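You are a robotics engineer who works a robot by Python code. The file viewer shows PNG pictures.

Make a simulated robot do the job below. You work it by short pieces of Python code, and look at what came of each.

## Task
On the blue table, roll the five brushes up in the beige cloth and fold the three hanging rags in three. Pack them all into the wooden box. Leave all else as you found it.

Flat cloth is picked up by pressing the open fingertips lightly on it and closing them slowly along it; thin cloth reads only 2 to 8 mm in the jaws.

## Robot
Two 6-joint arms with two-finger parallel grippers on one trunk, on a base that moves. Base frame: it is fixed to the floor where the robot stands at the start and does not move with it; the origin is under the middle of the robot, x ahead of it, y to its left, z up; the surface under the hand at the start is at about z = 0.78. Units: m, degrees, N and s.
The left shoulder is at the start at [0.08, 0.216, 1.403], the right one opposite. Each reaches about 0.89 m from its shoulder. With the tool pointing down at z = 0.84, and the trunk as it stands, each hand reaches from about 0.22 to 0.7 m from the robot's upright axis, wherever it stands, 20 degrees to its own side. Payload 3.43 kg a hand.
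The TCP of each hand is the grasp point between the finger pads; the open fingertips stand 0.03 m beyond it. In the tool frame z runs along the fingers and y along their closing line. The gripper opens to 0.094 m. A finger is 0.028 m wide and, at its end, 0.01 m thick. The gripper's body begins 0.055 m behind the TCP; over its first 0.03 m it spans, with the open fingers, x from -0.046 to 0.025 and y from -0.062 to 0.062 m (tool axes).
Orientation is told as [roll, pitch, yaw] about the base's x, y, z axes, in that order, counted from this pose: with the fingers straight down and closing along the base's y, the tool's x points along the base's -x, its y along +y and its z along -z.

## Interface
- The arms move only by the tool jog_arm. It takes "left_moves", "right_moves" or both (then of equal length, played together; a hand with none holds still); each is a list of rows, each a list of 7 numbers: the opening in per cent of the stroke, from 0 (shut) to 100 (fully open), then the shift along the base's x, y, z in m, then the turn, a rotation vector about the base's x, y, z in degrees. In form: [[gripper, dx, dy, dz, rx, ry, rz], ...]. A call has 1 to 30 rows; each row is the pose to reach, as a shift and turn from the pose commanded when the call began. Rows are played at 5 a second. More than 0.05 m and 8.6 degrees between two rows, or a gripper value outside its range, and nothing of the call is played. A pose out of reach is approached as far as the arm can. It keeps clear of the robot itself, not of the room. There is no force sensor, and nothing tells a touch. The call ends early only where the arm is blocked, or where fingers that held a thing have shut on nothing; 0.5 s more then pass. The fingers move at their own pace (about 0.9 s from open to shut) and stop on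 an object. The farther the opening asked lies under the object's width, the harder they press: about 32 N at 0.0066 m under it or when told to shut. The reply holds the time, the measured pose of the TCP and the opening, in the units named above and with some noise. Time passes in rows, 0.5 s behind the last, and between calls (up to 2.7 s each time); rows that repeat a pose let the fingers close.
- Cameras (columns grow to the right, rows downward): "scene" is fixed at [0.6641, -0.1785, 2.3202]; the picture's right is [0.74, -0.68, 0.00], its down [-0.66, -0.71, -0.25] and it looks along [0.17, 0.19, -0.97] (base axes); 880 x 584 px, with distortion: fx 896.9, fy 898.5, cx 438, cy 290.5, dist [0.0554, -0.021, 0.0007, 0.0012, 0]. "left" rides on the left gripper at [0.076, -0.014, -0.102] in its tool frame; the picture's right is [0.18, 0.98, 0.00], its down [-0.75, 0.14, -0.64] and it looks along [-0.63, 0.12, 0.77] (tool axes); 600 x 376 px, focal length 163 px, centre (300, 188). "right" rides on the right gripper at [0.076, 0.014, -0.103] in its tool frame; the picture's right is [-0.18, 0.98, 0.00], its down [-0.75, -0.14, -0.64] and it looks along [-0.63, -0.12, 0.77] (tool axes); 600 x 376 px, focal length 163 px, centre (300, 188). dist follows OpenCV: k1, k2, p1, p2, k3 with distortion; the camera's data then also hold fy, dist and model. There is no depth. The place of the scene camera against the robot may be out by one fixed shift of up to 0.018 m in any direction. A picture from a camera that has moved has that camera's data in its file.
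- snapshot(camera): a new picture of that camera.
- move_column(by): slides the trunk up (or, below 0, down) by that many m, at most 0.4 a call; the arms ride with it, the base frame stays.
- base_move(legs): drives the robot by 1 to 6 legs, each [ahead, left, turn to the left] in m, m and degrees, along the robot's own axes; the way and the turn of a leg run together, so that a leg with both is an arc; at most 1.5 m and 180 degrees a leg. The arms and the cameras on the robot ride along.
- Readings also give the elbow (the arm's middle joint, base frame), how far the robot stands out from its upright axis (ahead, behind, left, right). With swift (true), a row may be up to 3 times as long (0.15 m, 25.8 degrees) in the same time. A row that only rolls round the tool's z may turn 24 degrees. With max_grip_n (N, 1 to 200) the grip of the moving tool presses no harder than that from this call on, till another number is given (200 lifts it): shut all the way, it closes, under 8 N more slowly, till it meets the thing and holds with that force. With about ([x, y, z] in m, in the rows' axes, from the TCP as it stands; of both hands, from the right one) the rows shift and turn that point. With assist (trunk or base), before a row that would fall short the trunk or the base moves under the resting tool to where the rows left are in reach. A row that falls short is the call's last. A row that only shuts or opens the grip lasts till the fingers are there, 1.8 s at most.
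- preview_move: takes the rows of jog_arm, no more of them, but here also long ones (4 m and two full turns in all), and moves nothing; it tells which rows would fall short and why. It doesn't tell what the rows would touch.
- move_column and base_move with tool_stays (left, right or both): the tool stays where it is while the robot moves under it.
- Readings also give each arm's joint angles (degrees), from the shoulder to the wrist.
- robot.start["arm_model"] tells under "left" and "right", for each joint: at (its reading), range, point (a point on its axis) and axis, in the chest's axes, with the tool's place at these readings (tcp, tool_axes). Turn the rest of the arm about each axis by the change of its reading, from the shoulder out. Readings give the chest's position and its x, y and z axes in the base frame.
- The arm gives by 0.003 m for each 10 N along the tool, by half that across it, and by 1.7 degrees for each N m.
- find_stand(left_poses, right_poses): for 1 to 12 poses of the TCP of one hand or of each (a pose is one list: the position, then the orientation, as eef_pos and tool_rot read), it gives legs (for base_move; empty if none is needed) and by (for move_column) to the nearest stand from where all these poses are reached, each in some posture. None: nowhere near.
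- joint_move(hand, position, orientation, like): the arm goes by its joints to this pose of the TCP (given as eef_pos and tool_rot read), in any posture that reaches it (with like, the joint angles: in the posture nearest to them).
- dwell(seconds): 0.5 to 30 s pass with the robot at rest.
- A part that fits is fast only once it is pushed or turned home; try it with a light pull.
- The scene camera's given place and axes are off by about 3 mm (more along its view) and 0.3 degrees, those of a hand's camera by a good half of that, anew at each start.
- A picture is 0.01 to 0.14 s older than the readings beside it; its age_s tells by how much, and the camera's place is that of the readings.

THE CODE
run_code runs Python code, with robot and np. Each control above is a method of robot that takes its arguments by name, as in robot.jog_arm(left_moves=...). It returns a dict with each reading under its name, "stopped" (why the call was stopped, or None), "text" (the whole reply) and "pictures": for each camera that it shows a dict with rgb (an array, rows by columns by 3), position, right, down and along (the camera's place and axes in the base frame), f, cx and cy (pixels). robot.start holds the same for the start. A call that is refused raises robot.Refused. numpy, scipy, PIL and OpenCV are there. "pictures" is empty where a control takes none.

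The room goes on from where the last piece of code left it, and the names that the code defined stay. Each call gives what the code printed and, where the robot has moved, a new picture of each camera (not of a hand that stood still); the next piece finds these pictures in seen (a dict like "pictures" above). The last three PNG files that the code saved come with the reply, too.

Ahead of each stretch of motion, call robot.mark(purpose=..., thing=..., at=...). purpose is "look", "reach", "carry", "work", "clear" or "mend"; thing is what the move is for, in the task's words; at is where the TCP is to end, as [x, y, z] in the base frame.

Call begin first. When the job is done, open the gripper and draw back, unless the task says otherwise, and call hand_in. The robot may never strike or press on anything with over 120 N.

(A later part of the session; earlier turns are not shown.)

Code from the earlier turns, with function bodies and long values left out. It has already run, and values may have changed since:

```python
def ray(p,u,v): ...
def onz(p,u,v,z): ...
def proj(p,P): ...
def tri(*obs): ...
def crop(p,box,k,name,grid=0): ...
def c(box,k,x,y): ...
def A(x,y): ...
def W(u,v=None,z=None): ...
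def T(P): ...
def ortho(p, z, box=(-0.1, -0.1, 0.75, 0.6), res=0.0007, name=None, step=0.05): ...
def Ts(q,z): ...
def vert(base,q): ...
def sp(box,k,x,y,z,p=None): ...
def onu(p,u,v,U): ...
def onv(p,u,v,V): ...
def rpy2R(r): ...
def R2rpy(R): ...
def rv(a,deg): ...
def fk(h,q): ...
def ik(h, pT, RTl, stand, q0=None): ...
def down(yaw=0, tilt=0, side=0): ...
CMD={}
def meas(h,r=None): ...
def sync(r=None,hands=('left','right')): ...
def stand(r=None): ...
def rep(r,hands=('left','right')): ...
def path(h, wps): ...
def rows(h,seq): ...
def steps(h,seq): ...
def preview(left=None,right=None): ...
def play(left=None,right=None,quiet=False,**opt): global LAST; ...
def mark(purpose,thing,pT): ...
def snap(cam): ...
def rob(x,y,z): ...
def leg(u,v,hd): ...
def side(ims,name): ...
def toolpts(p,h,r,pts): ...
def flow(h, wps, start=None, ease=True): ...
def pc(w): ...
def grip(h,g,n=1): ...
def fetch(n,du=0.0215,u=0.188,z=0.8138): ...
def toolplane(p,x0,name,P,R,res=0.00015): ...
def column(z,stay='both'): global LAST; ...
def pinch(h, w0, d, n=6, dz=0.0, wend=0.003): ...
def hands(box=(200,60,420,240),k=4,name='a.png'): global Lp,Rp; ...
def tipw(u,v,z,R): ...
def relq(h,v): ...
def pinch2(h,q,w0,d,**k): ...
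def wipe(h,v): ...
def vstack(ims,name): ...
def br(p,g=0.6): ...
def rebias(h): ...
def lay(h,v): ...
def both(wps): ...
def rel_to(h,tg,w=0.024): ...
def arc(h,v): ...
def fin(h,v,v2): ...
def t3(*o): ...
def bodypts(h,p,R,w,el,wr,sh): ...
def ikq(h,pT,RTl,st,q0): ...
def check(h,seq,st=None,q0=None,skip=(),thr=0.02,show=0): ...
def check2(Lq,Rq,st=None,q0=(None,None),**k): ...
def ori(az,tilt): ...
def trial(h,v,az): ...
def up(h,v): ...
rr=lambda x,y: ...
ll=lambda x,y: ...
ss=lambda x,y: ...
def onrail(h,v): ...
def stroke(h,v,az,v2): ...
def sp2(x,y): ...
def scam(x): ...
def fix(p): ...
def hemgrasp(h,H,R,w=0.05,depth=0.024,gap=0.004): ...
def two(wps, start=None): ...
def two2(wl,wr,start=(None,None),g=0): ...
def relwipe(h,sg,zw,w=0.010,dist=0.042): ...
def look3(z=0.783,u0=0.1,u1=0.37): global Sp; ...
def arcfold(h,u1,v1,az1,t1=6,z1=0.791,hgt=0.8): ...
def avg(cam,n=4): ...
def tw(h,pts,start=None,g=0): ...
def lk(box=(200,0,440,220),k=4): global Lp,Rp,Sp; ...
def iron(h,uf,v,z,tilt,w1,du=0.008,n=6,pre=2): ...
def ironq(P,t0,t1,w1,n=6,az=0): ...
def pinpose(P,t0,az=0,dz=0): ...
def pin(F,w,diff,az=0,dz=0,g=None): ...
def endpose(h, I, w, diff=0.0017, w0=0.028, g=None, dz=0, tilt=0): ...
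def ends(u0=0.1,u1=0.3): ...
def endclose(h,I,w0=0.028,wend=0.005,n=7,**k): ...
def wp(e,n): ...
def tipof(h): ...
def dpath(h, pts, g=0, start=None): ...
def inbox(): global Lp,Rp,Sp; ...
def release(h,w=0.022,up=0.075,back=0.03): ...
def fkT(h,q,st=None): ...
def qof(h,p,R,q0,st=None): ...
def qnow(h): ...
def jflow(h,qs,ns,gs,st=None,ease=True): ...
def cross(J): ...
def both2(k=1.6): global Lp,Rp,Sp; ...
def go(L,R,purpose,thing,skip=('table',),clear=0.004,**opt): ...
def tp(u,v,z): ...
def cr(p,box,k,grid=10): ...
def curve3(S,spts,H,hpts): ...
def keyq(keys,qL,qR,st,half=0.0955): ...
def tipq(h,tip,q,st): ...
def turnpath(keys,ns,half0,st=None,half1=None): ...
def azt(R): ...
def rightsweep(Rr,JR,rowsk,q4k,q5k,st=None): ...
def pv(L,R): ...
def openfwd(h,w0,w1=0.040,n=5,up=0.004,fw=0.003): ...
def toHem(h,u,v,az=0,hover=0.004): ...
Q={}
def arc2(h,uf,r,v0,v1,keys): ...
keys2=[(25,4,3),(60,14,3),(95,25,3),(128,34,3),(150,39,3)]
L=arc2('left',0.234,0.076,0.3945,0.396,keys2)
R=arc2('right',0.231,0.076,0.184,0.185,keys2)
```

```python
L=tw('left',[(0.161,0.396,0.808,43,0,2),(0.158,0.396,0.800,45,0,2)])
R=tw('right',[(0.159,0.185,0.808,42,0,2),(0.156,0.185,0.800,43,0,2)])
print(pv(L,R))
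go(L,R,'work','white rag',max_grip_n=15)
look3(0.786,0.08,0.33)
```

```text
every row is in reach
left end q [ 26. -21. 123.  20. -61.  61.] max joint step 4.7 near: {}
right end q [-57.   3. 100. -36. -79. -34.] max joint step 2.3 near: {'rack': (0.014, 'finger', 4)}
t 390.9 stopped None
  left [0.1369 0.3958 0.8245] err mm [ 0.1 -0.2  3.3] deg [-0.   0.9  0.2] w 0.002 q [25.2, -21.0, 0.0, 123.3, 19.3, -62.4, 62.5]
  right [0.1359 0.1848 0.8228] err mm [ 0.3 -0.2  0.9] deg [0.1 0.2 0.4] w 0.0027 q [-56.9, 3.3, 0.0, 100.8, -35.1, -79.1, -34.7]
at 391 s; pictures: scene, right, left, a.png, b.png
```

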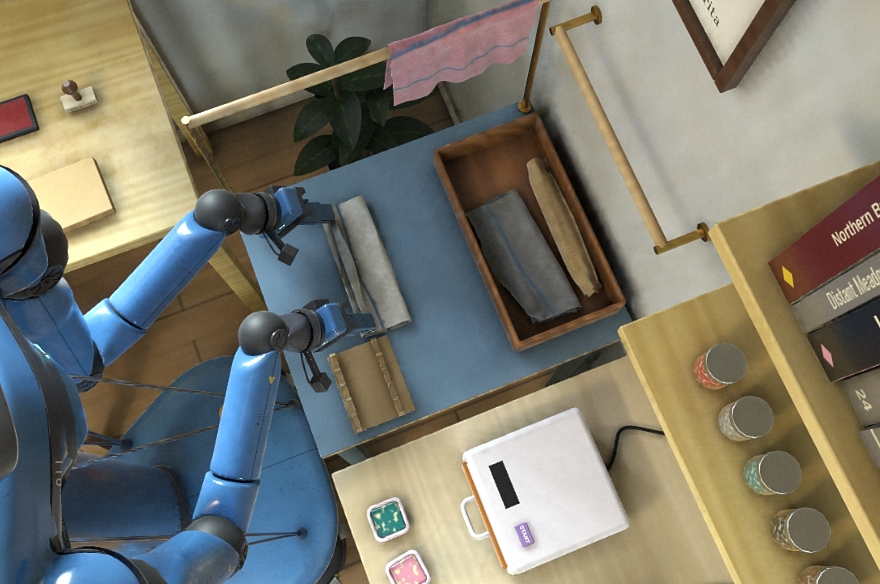

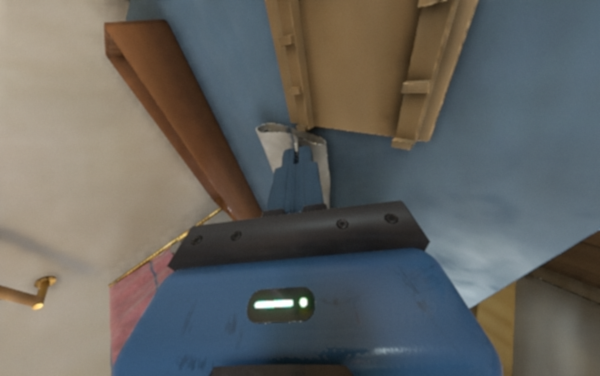

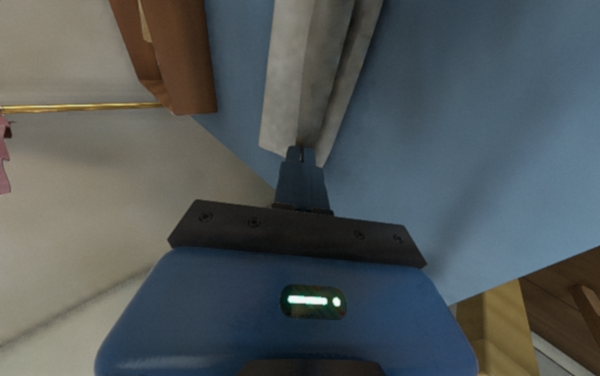

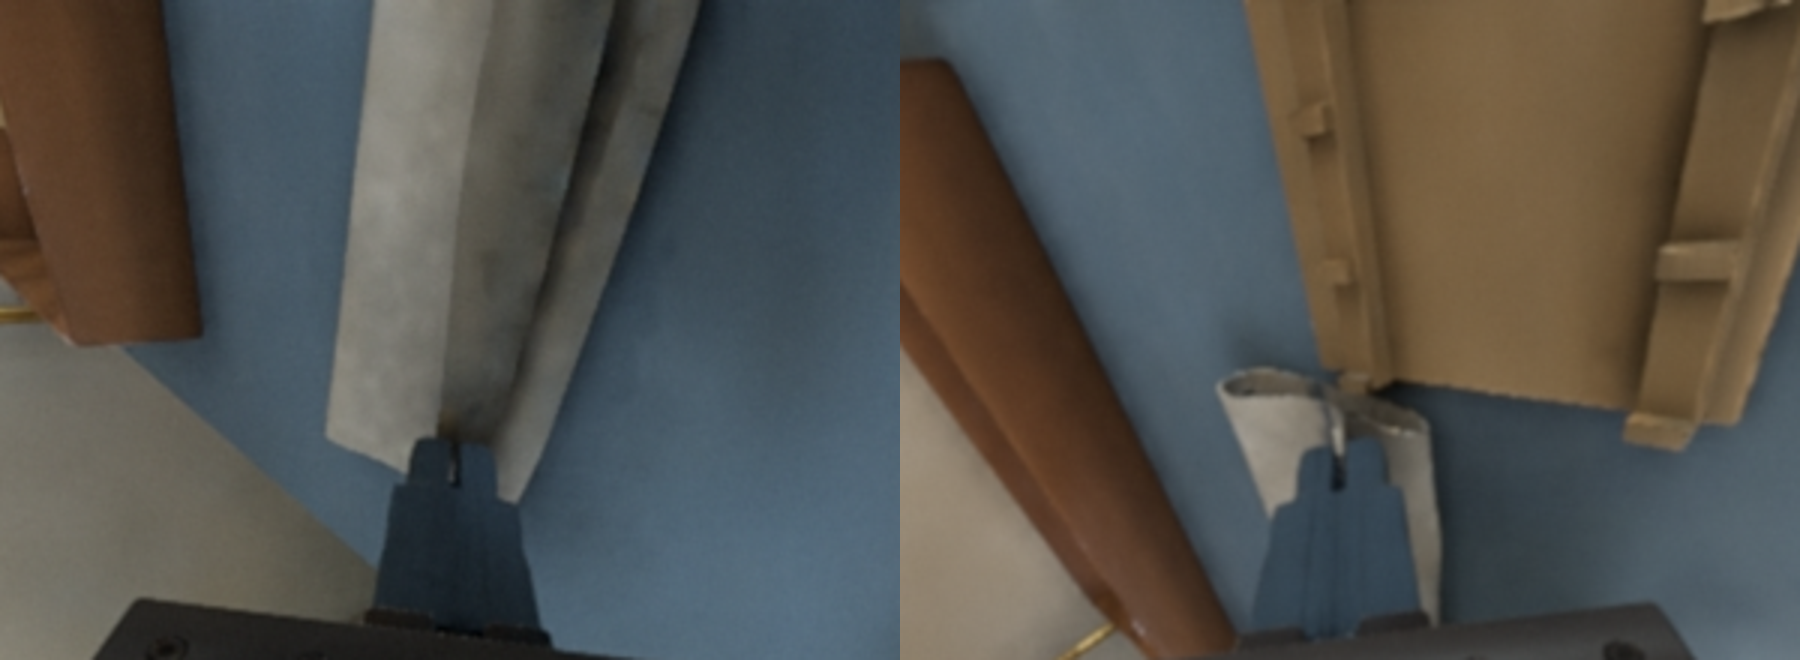

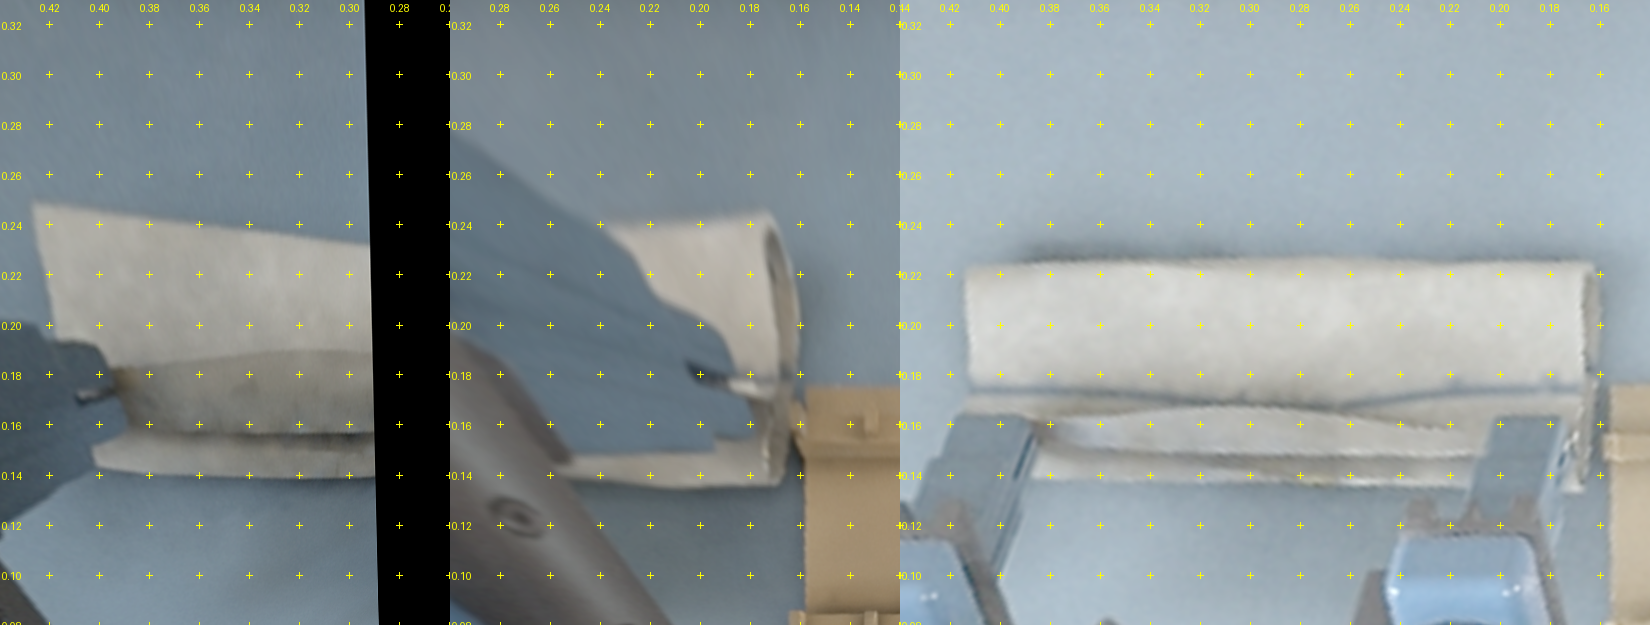

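```python
def farpose(uF,v,zN,t,w,g=None):
    # uF: u of far finger's inner tip edge; zN: height of the near finger's lowest corner
    R=ori(0,t); c,s=np.cos(np.radians(t)),np.sin(np.radians(t))
    zF=zN+(w+0.010)*s
    tip=np.array([uF-w/2*c,v,zF-w/2*s])
    return (tip-0.03*R[:,2],R,pc(w if g is None else g))
Q={}
for h,v,u0,t0 in (('left',0.396,0.159,45),('right',0.185,0.157,43)):
    q=[]
    for du,zN,t,w,g in ((0.002,0.7935,t0-1,0.005,0.010),(0.005,0.7945,38,0.012,0.016),(0.008,0.795,31,0.018,0.021),(0.009,0.795,24,0.022,0.025),(0.009,0.795,17,0.026,0.028),(0.009,0.795,11,0.029,0.030),(0.009,0.795,7,0.030,0.030)):
        q.append(farpose(u0+du,v,zN,t,w,g))
    Q[h]=q
go(Q['left'],Q['right'],'work','white rag',max_grip_n=200)
look3(0.788,0.08,0.28)
```

```text
left end q [  16.    1.  114.    2. -108.   75.] max joint step 9.9 near: {}
right end q [ -44.   18.   92.   -5. -105.  -48.] max joint step 6.5 near: {'rack': (0.014, 'finger', 6)}
t 392.9 stopped None
  left [0.1492 0.3955 0.8314] err mm [-0.3 -0.5  3.6] deg [-0.   0.6  0.3] w 0.0281 q [15.9, 1.4, 0.0, 114.5, 1.8, -109.7, 75.3]
  right [0.1473 0.185  0.8285] err mm [-0.2 -0.   0.7] deg [0.1 0.  0.2] w 0.0304 q [-43.6, 17.8, 0.0, 92.2, -4.8, -104.8, -48.2]
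at 393 s; pictures: scene, right, left, a.png, b.png
```

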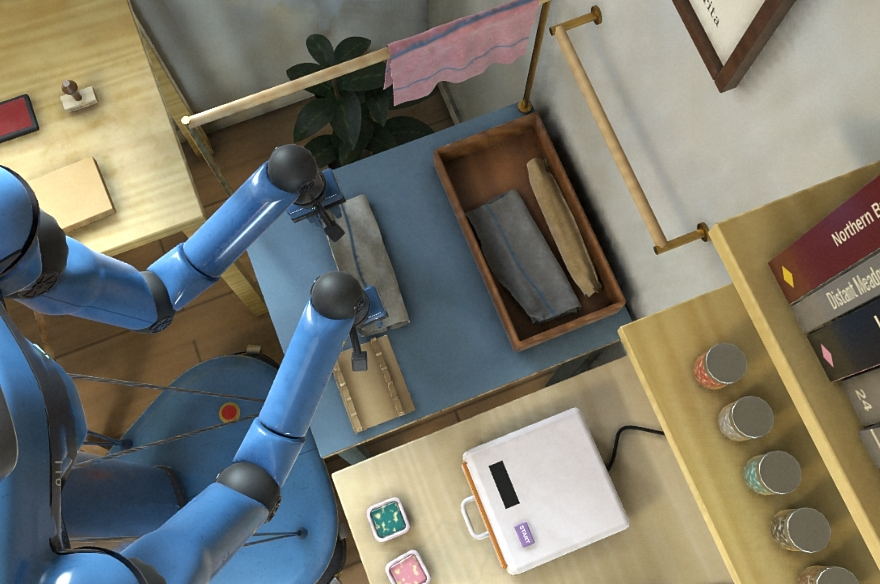

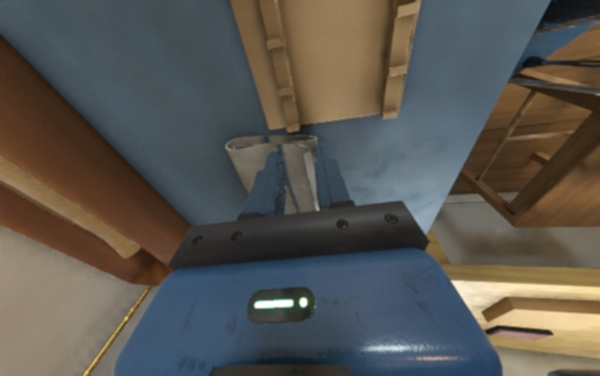

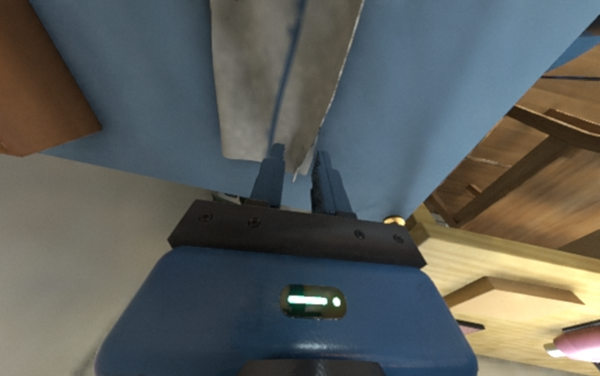

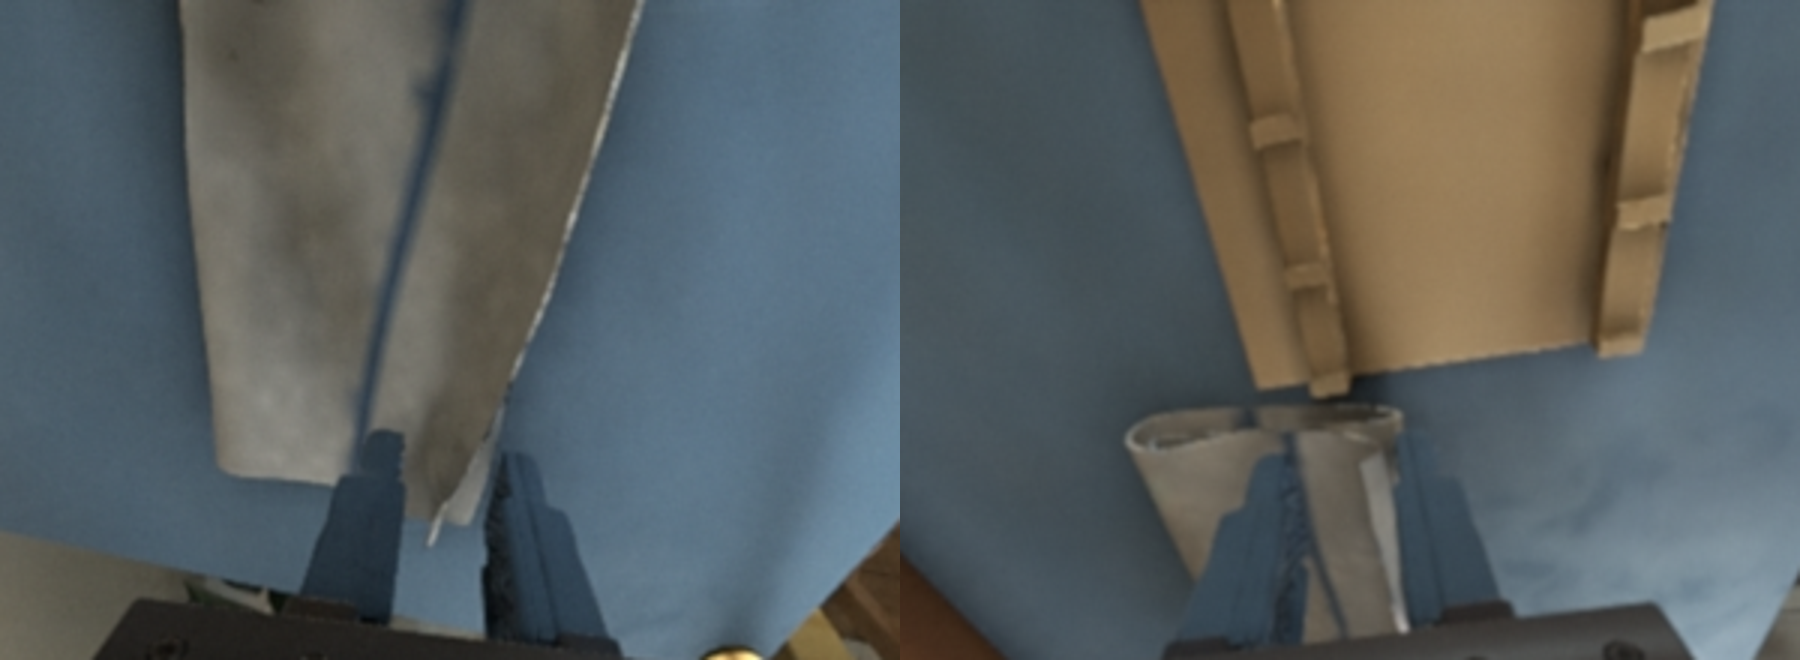

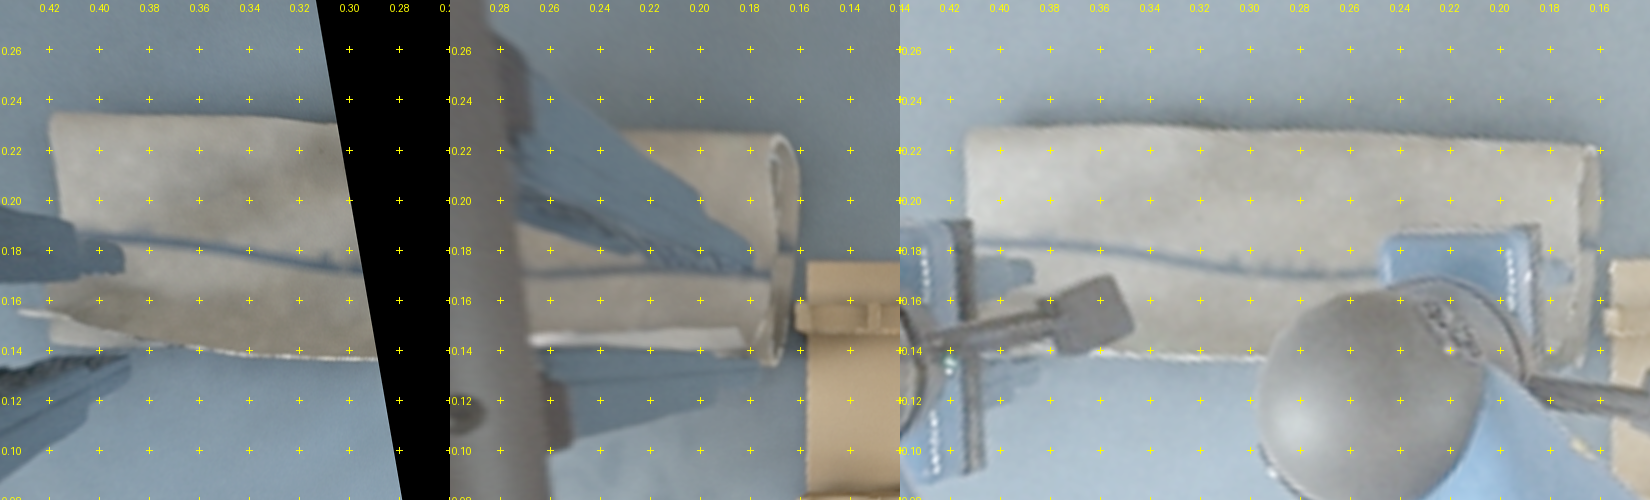

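```python
Q={}
for h,v,u0 in (('left',0.396,0.168),('right',0.185,0.166)):
    Q[h]=[farpose(u0+du,v,zN,t,0.030) for du,zN,t in ((-0.005,0.7935,7.5),(-0.012,0.7915,8),(-0.020,0.7905,9),(-0.028,0.7895,10),(-0.035,0.789,10.5),(-0.039,0.789,11))]
go(Q['left'],Q['right'],'work','white rag',max_grip_n=200)
look3(0.788,0.08,0.28)
```

```text
left end q [  19.   -8.  122.    4. -104.   72.] max joint step 1.9 near: {}
right end q [ -49.   12.   99.   -8. -104.  -44.] max joint step 1.7 near: {'rack': (0.014, 'finger', 6)}
t 394.6 stopped None
  left [0.1094 0.3954 0.8267] err mm [ 0.9 -0.6  3.5] deg [-0.2  0.8  0.3] w 0.0281 q [18.8, -6.9, 0.0, 122.0, 3.5, -105.5, 72.9]
  right [0.1067 0.1848 0.8239] err mm [ 0.1 -0.2  0.7] deg [-0.   0.2  0.2] w 0.0304 q [-48.8, 11.8, 0.0, 99.5, -8.3, -104.0, -44.1]
at 395 s; pictures: scene, right, left, a.png, b.png
```

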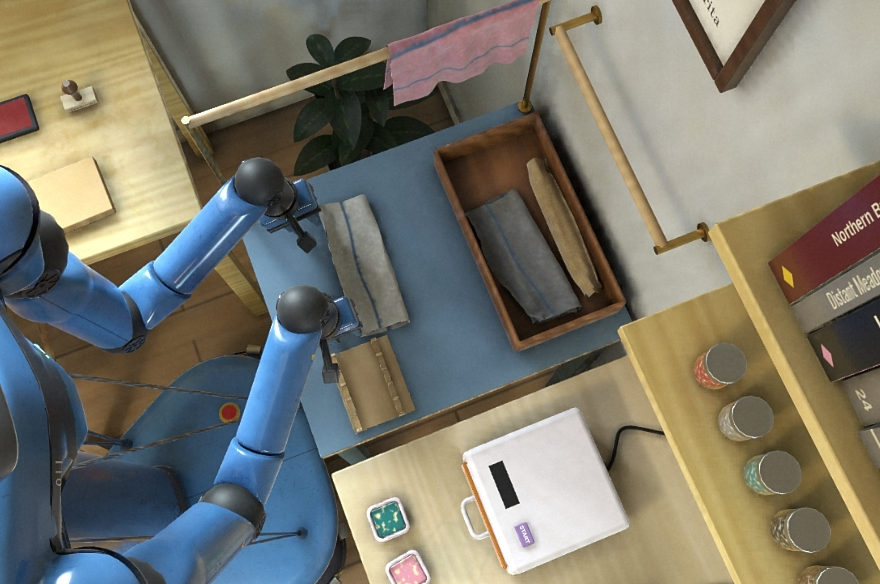

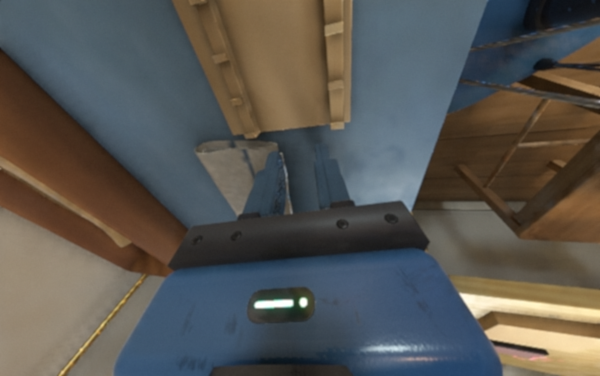

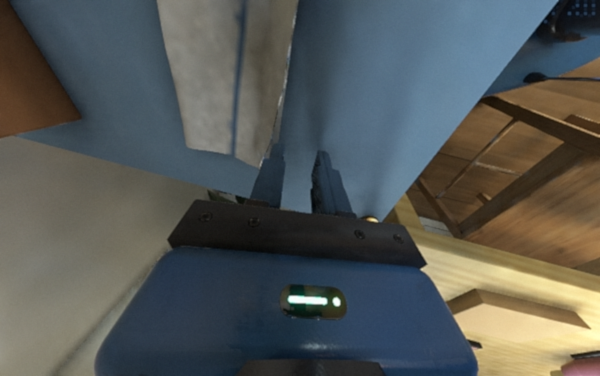

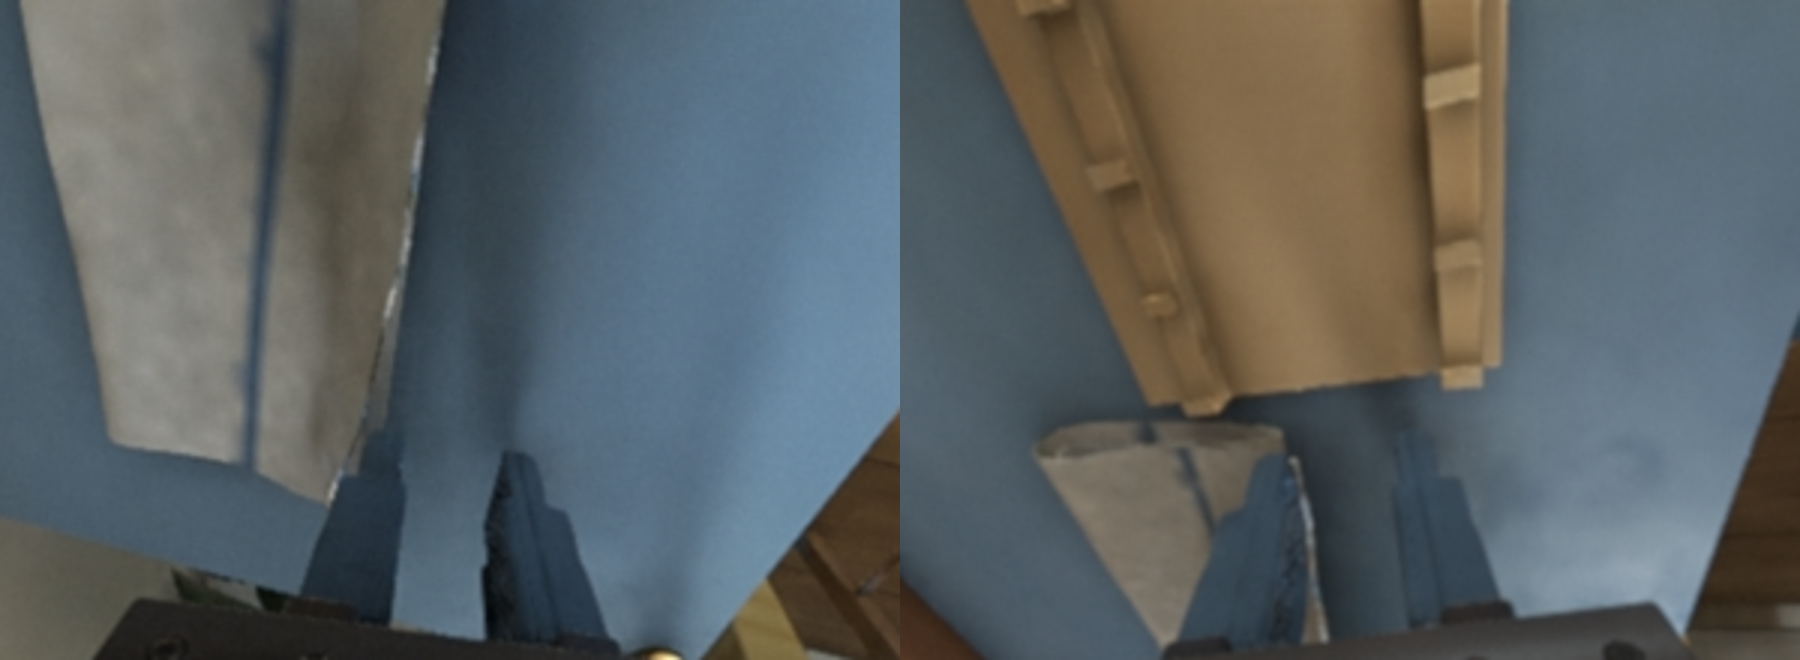

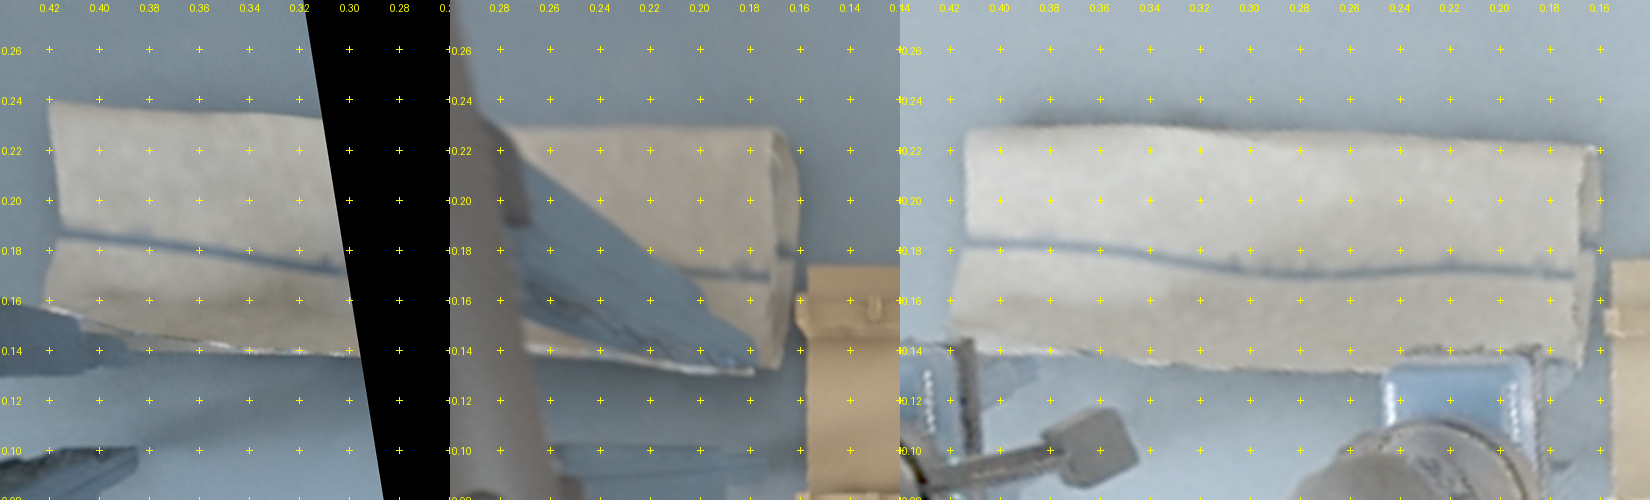

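```python
IL=np.array([0.186,0.3835,0.781]); IR=np.array([0.180,0.212,0.781])
def toEnd(h,I,dz,zt=0.815):
    t0=tipof(h); e=endpose(h,I,0.028,diff=0.0015,dz=dz); te=e[0]+0.03*e[1][:,2]
    sg=1 if h=='left' else -1
    W_=[(tipw(t0[0]-0.004,t0[1],t0[2]+0.008,down(88,12)),down(88,12),pc(0.030),2),
        (tipw(t0[0]+0.008,t0[1]+0.2*(te[1]-t0[1]),zt+0.002,down(70,12)),down(70,12),pc(0.028),4),
        (tipw(te[0]-0.015,t0[1]+0.8*(te[1]-t0[1]),zt+0.002,down(28,8)),down(28,8),pc(0.028),6),
        (tipw(te[0],te[1],max(te[2],zt-0.006),down(3,2,-sg*2)),down(3,2,-sg*2),pc(0.028),4),
        (e[0],e[1],pc(0.028),2)]
    return flow(h,W_)
L=toEnd('left',IL,0.016); R=toEnd('right',IR,0.026)
print(pv(L,R)); check2(L,R,skip=('table',))
```

```text
every row is in reach
left end q [  16.   10.  102.    2. -113.  -15.] max joint step 7.3 near: {'post1': (0.016, 'body', 4)}
right end q [ -39.   25.   83.    2. -106.   39.] max joint step 7.0 near: {'rack': (0.014, 'finger', 1)}
arms apart min 0.041 row 8
at 395 s; pictures: scene
```

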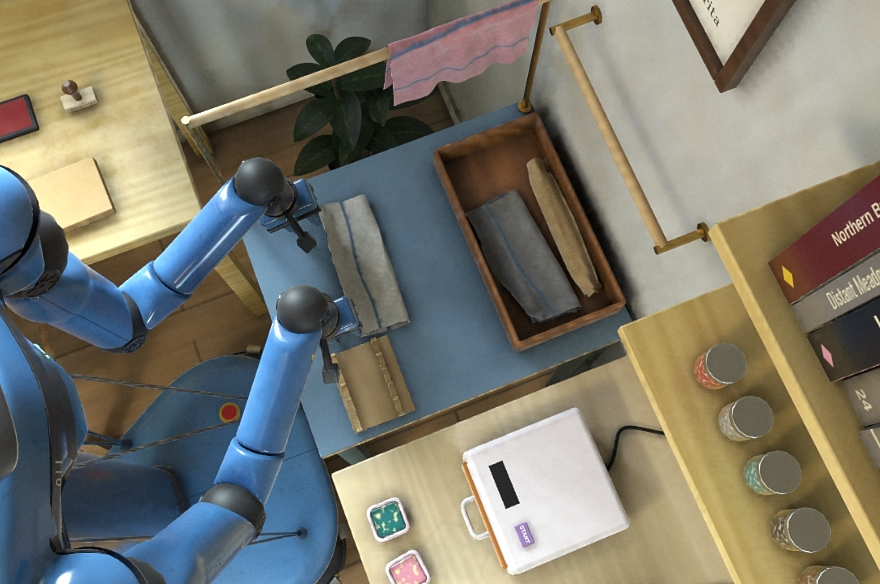

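```python
go(L,R,'reach','white rag',max_grip_n=200)
ends(0.1,0.28)
```

```text
left end q [  16.   10.  102.    2. -113.  -15.] max joint step 7.3 near: {'post1': (0.016, 'body', 4)}
right end q [ -39.   25.   83.    2. -106.   39.] max joint step 7.0 near: {'rack': (0.014, 'finger', 1)}
t 398.4 stopped None
  left [0.1864 0.404  0.8291] err mm [0.4 0.3 2.9] deg [ 0.6 -0.2  0.4] w 0.0281 q [15.7, 10.4, 0.0, 103.1, 1.9, -113.7, -14.3]
  right [0.181  0.1917 0.8367] err mm [ 1.  -0.1  0.5] deg [-0.2 -0.1  0.1] w 0.0277 q [-39.1, 25.1, 0.0, 82.9, 1.7, -106.6, 39.2]
at 398 s; pictures: scene, right, left, a.png, c.png
```

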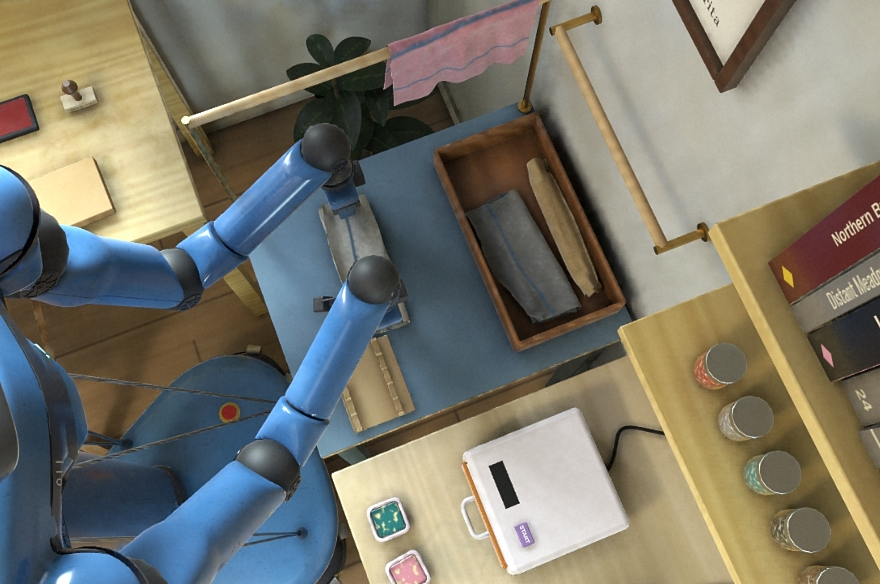

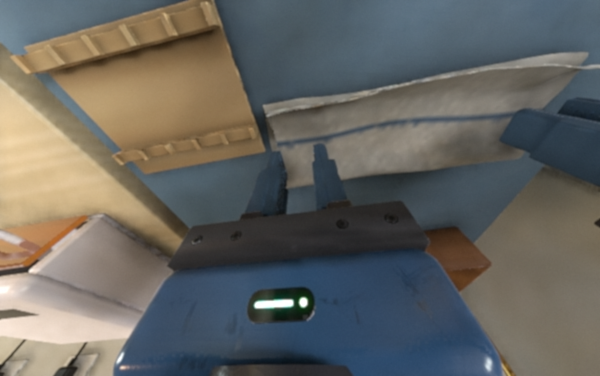

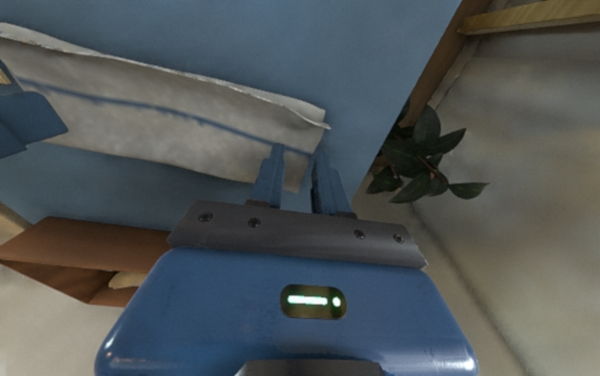

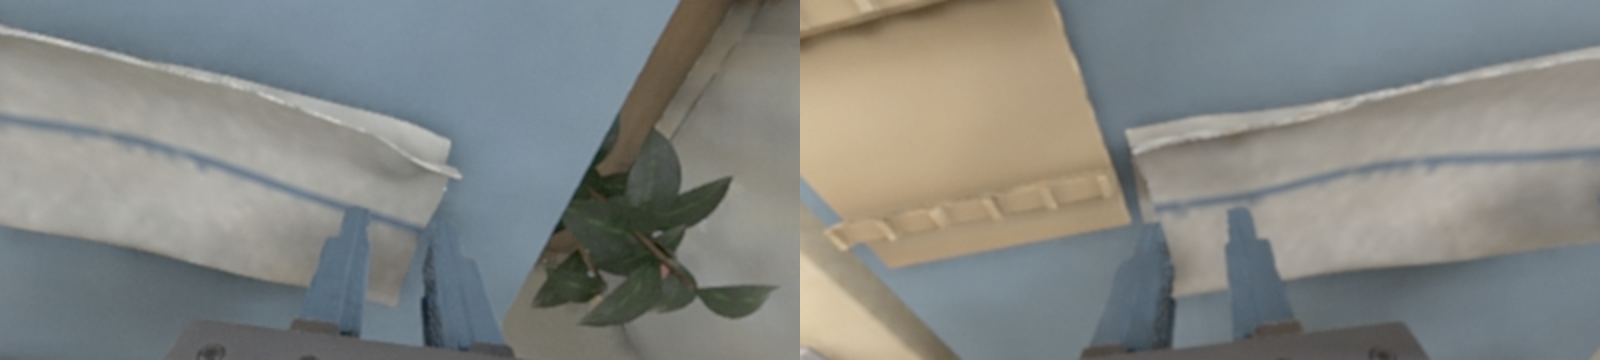

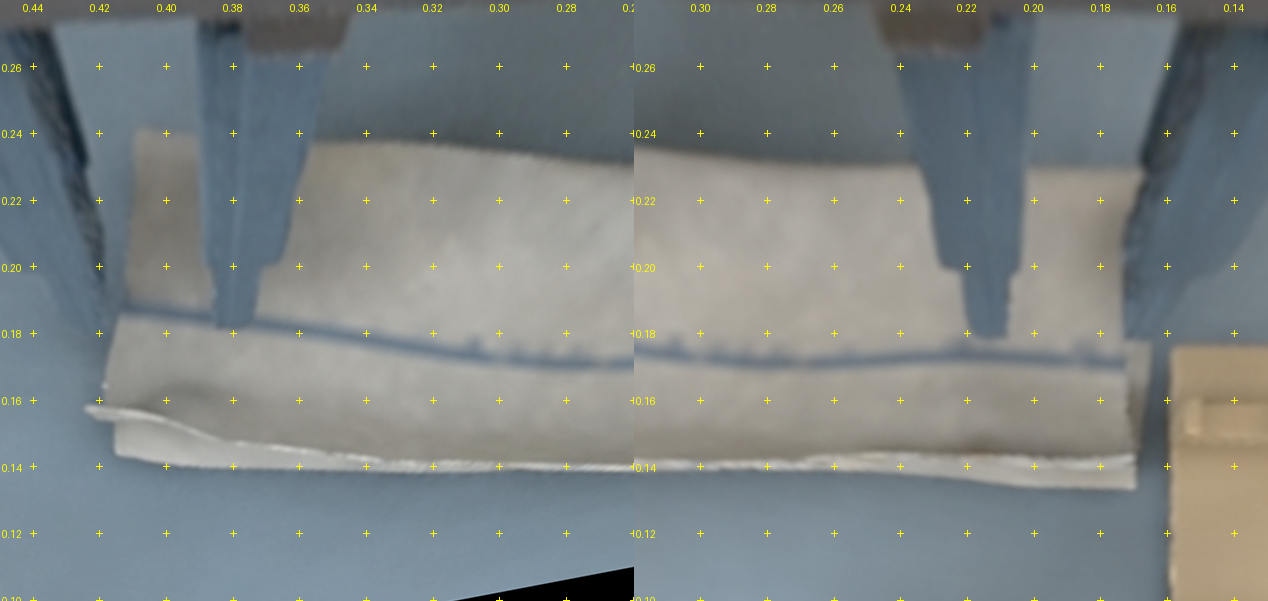

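```python
p,Rm=CMD['left']; CMD['left']=(p+[0.0004,0.0005,0.0023],rv([1,0,0],0.3)@Rm)
IL=np.array([0.186,0.3835,0.781])
e1=endpose('left',IL,0.028,diff=0.0015,dz=0.005); e0=endpose('left',IL,0.028,diff=0.0015)
L=flow('left',[(e1[0],e1[1],e1[2],2),(e0[0],e0[1],e0[2],2)])+endclose('left',IL,diff=0.0015)
go(L,None,'reach','white rag',max_grip_n=15)
ends(0.1,0.28)
```

```text
left end q [  14.    9.  101.    2. -111.  -13.] max joint step 1.3 near: {}
t 406.2 stopped None
  left [0.1866 0.3919 0.8137] err mm [ 0.6 -0.3  3. ] deg [ 0.5 -0.1  0.1] w 0.0031 q [14.0, 9.5, 0.0, 101.3, 1.9, -111.2, -13.0]
at 406 s; pictures: scene, left, a.png, c.png
```

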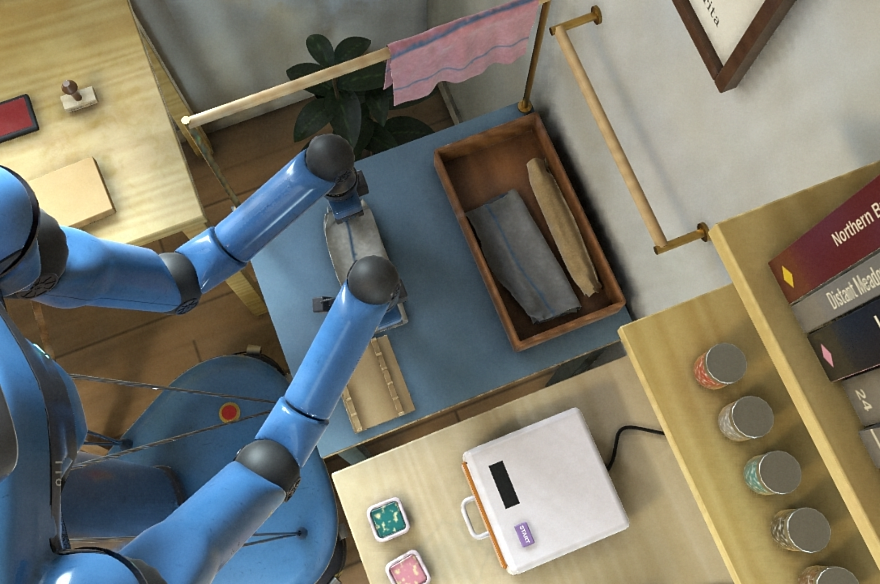

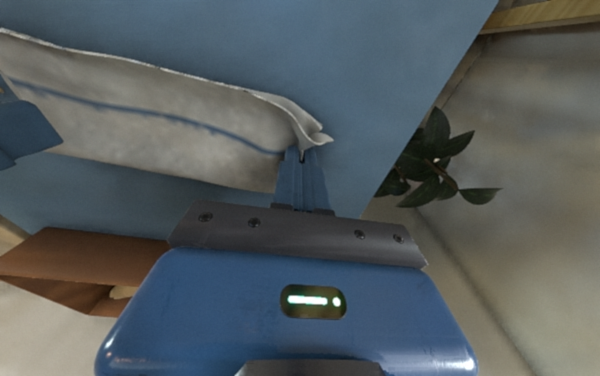

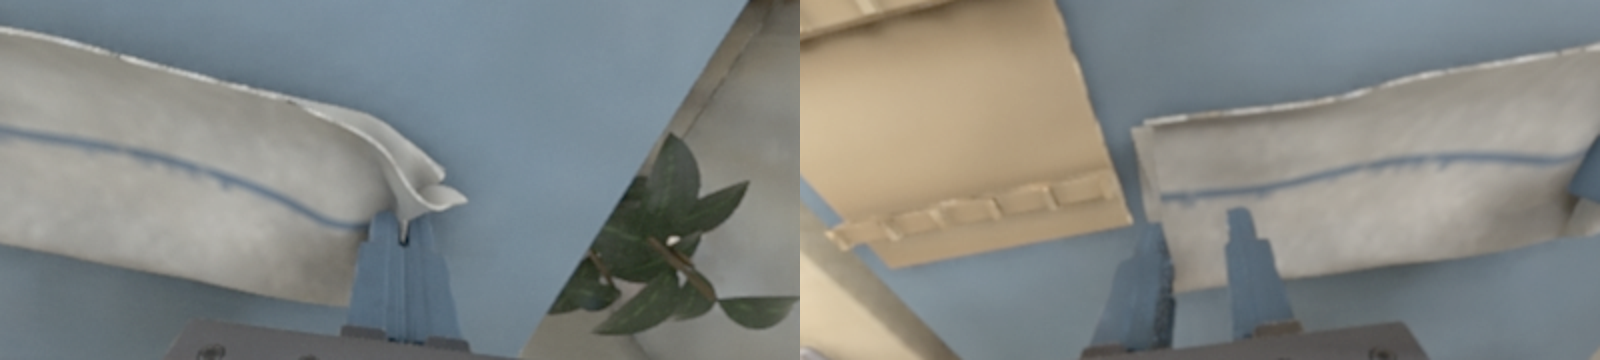

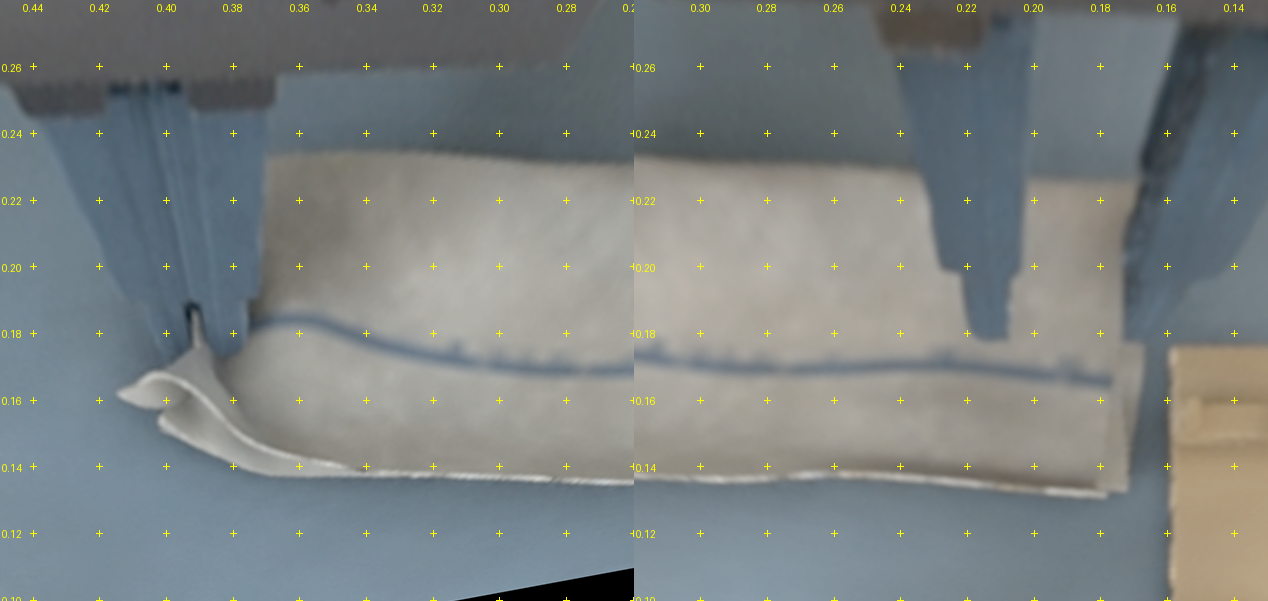

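```python
p,Rm=CMD['left']
L=flow('left',[(p+[0,0.003,0.0045],Rm,0,2),(p+[0,0.015,0.006],Rm,0,3)])
go(L,None,'carry','white rag',max_grip_n=15)
ends(0.1,0.28)
```

```text
left end q [  16.   10.  101.    2. -112.  -15.] max joint step 0.7 near: {}
t 407.6 stopped None
  left [0.1866 0.4061 0.8175] err mm [ 0.6 -1.   0.8] deg [0.4 0.  0.1] w 0.0035 q [16.0, 10.2, 0.0, 101.2, 1.9, -111.8, -15.0]
at 408 s; pictures: scene, left, a.png, c.png
```

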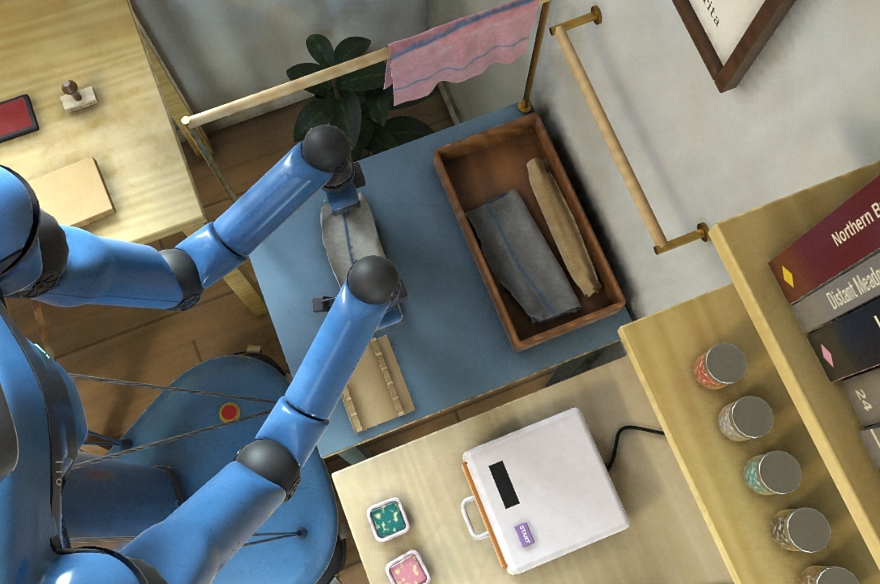

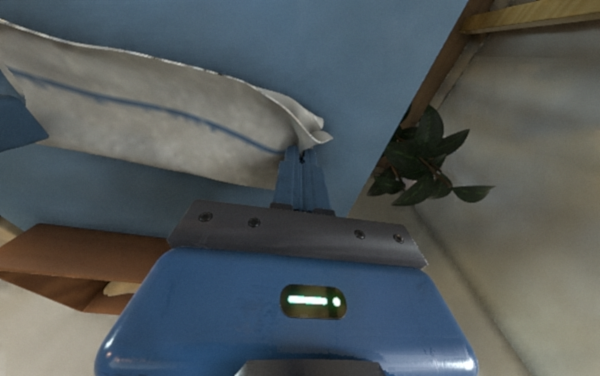

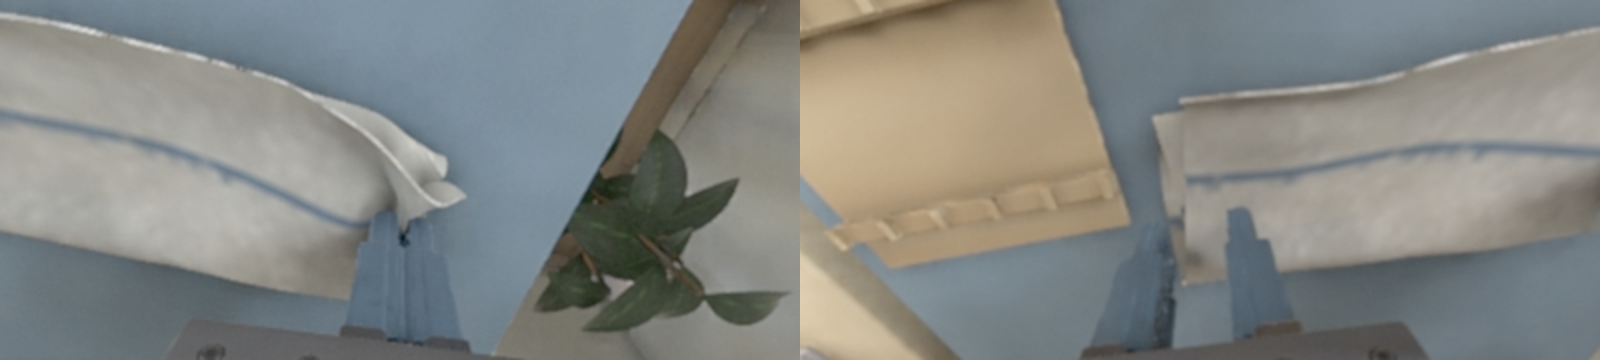

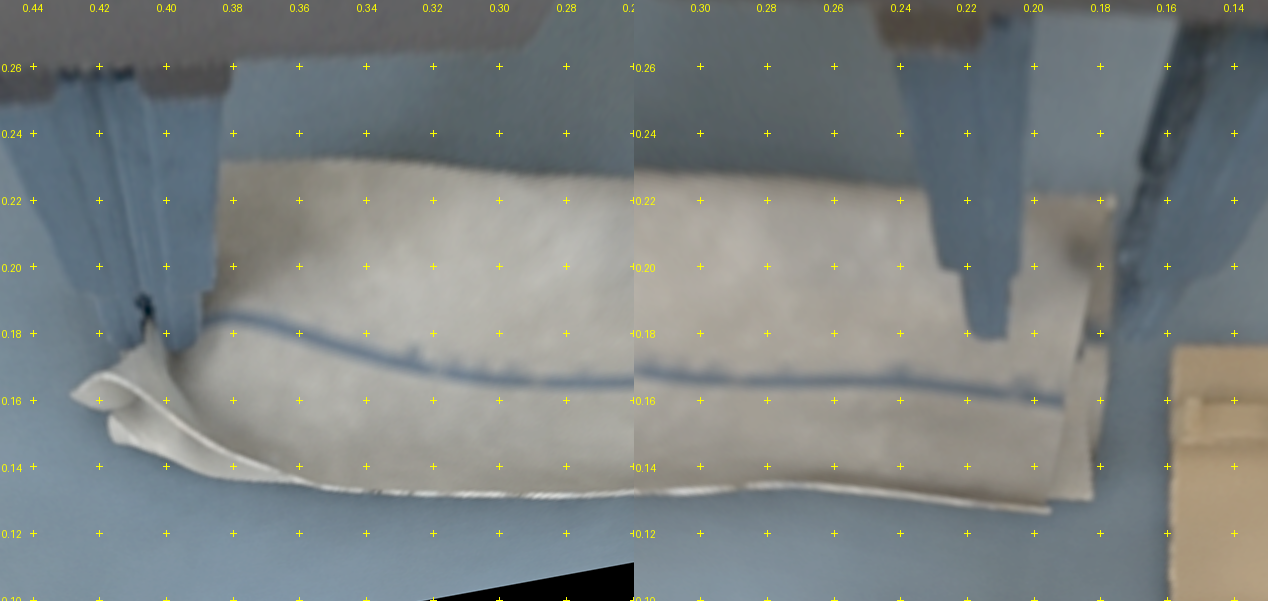

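```python
IR=np.array([0.177,0.213,0.781]); w0=0.031
e1=endpose('right',IR,w0,diff=0.0015,w0=w0,dz=0.006); e0=endpose('right',IR,w0,diff=0.0015,w0=w0)
R=flow('right',[(e1[0],e1[1],e1[2],3),(e0[0],e0[1],e0[2],2)])+endclose('right',IR,w0=w0,diff=0.0015,n=8)
go(None,R,'reach','white rag',clear=0.002,max_grip_n=15)
ends(0.1,0.28)
```

```text
right end q [ -40.   25.   78.    2. -102.   41.] max joint step 1.2 near: {'rack': (0.009, 'finger', 4)}
t 411.8 stopped None
  right [0.1775 0.2046 0.8153] err mm [0.5 0.2 4.6] deg [ 0.5 -0.6  0.2] w 0.0027 q [-40.4, 25.2, 0.0, 78.8, 1.6, -101.9, 40.3]
at 412 s; pictures: scene, right, a.png, c.png
```

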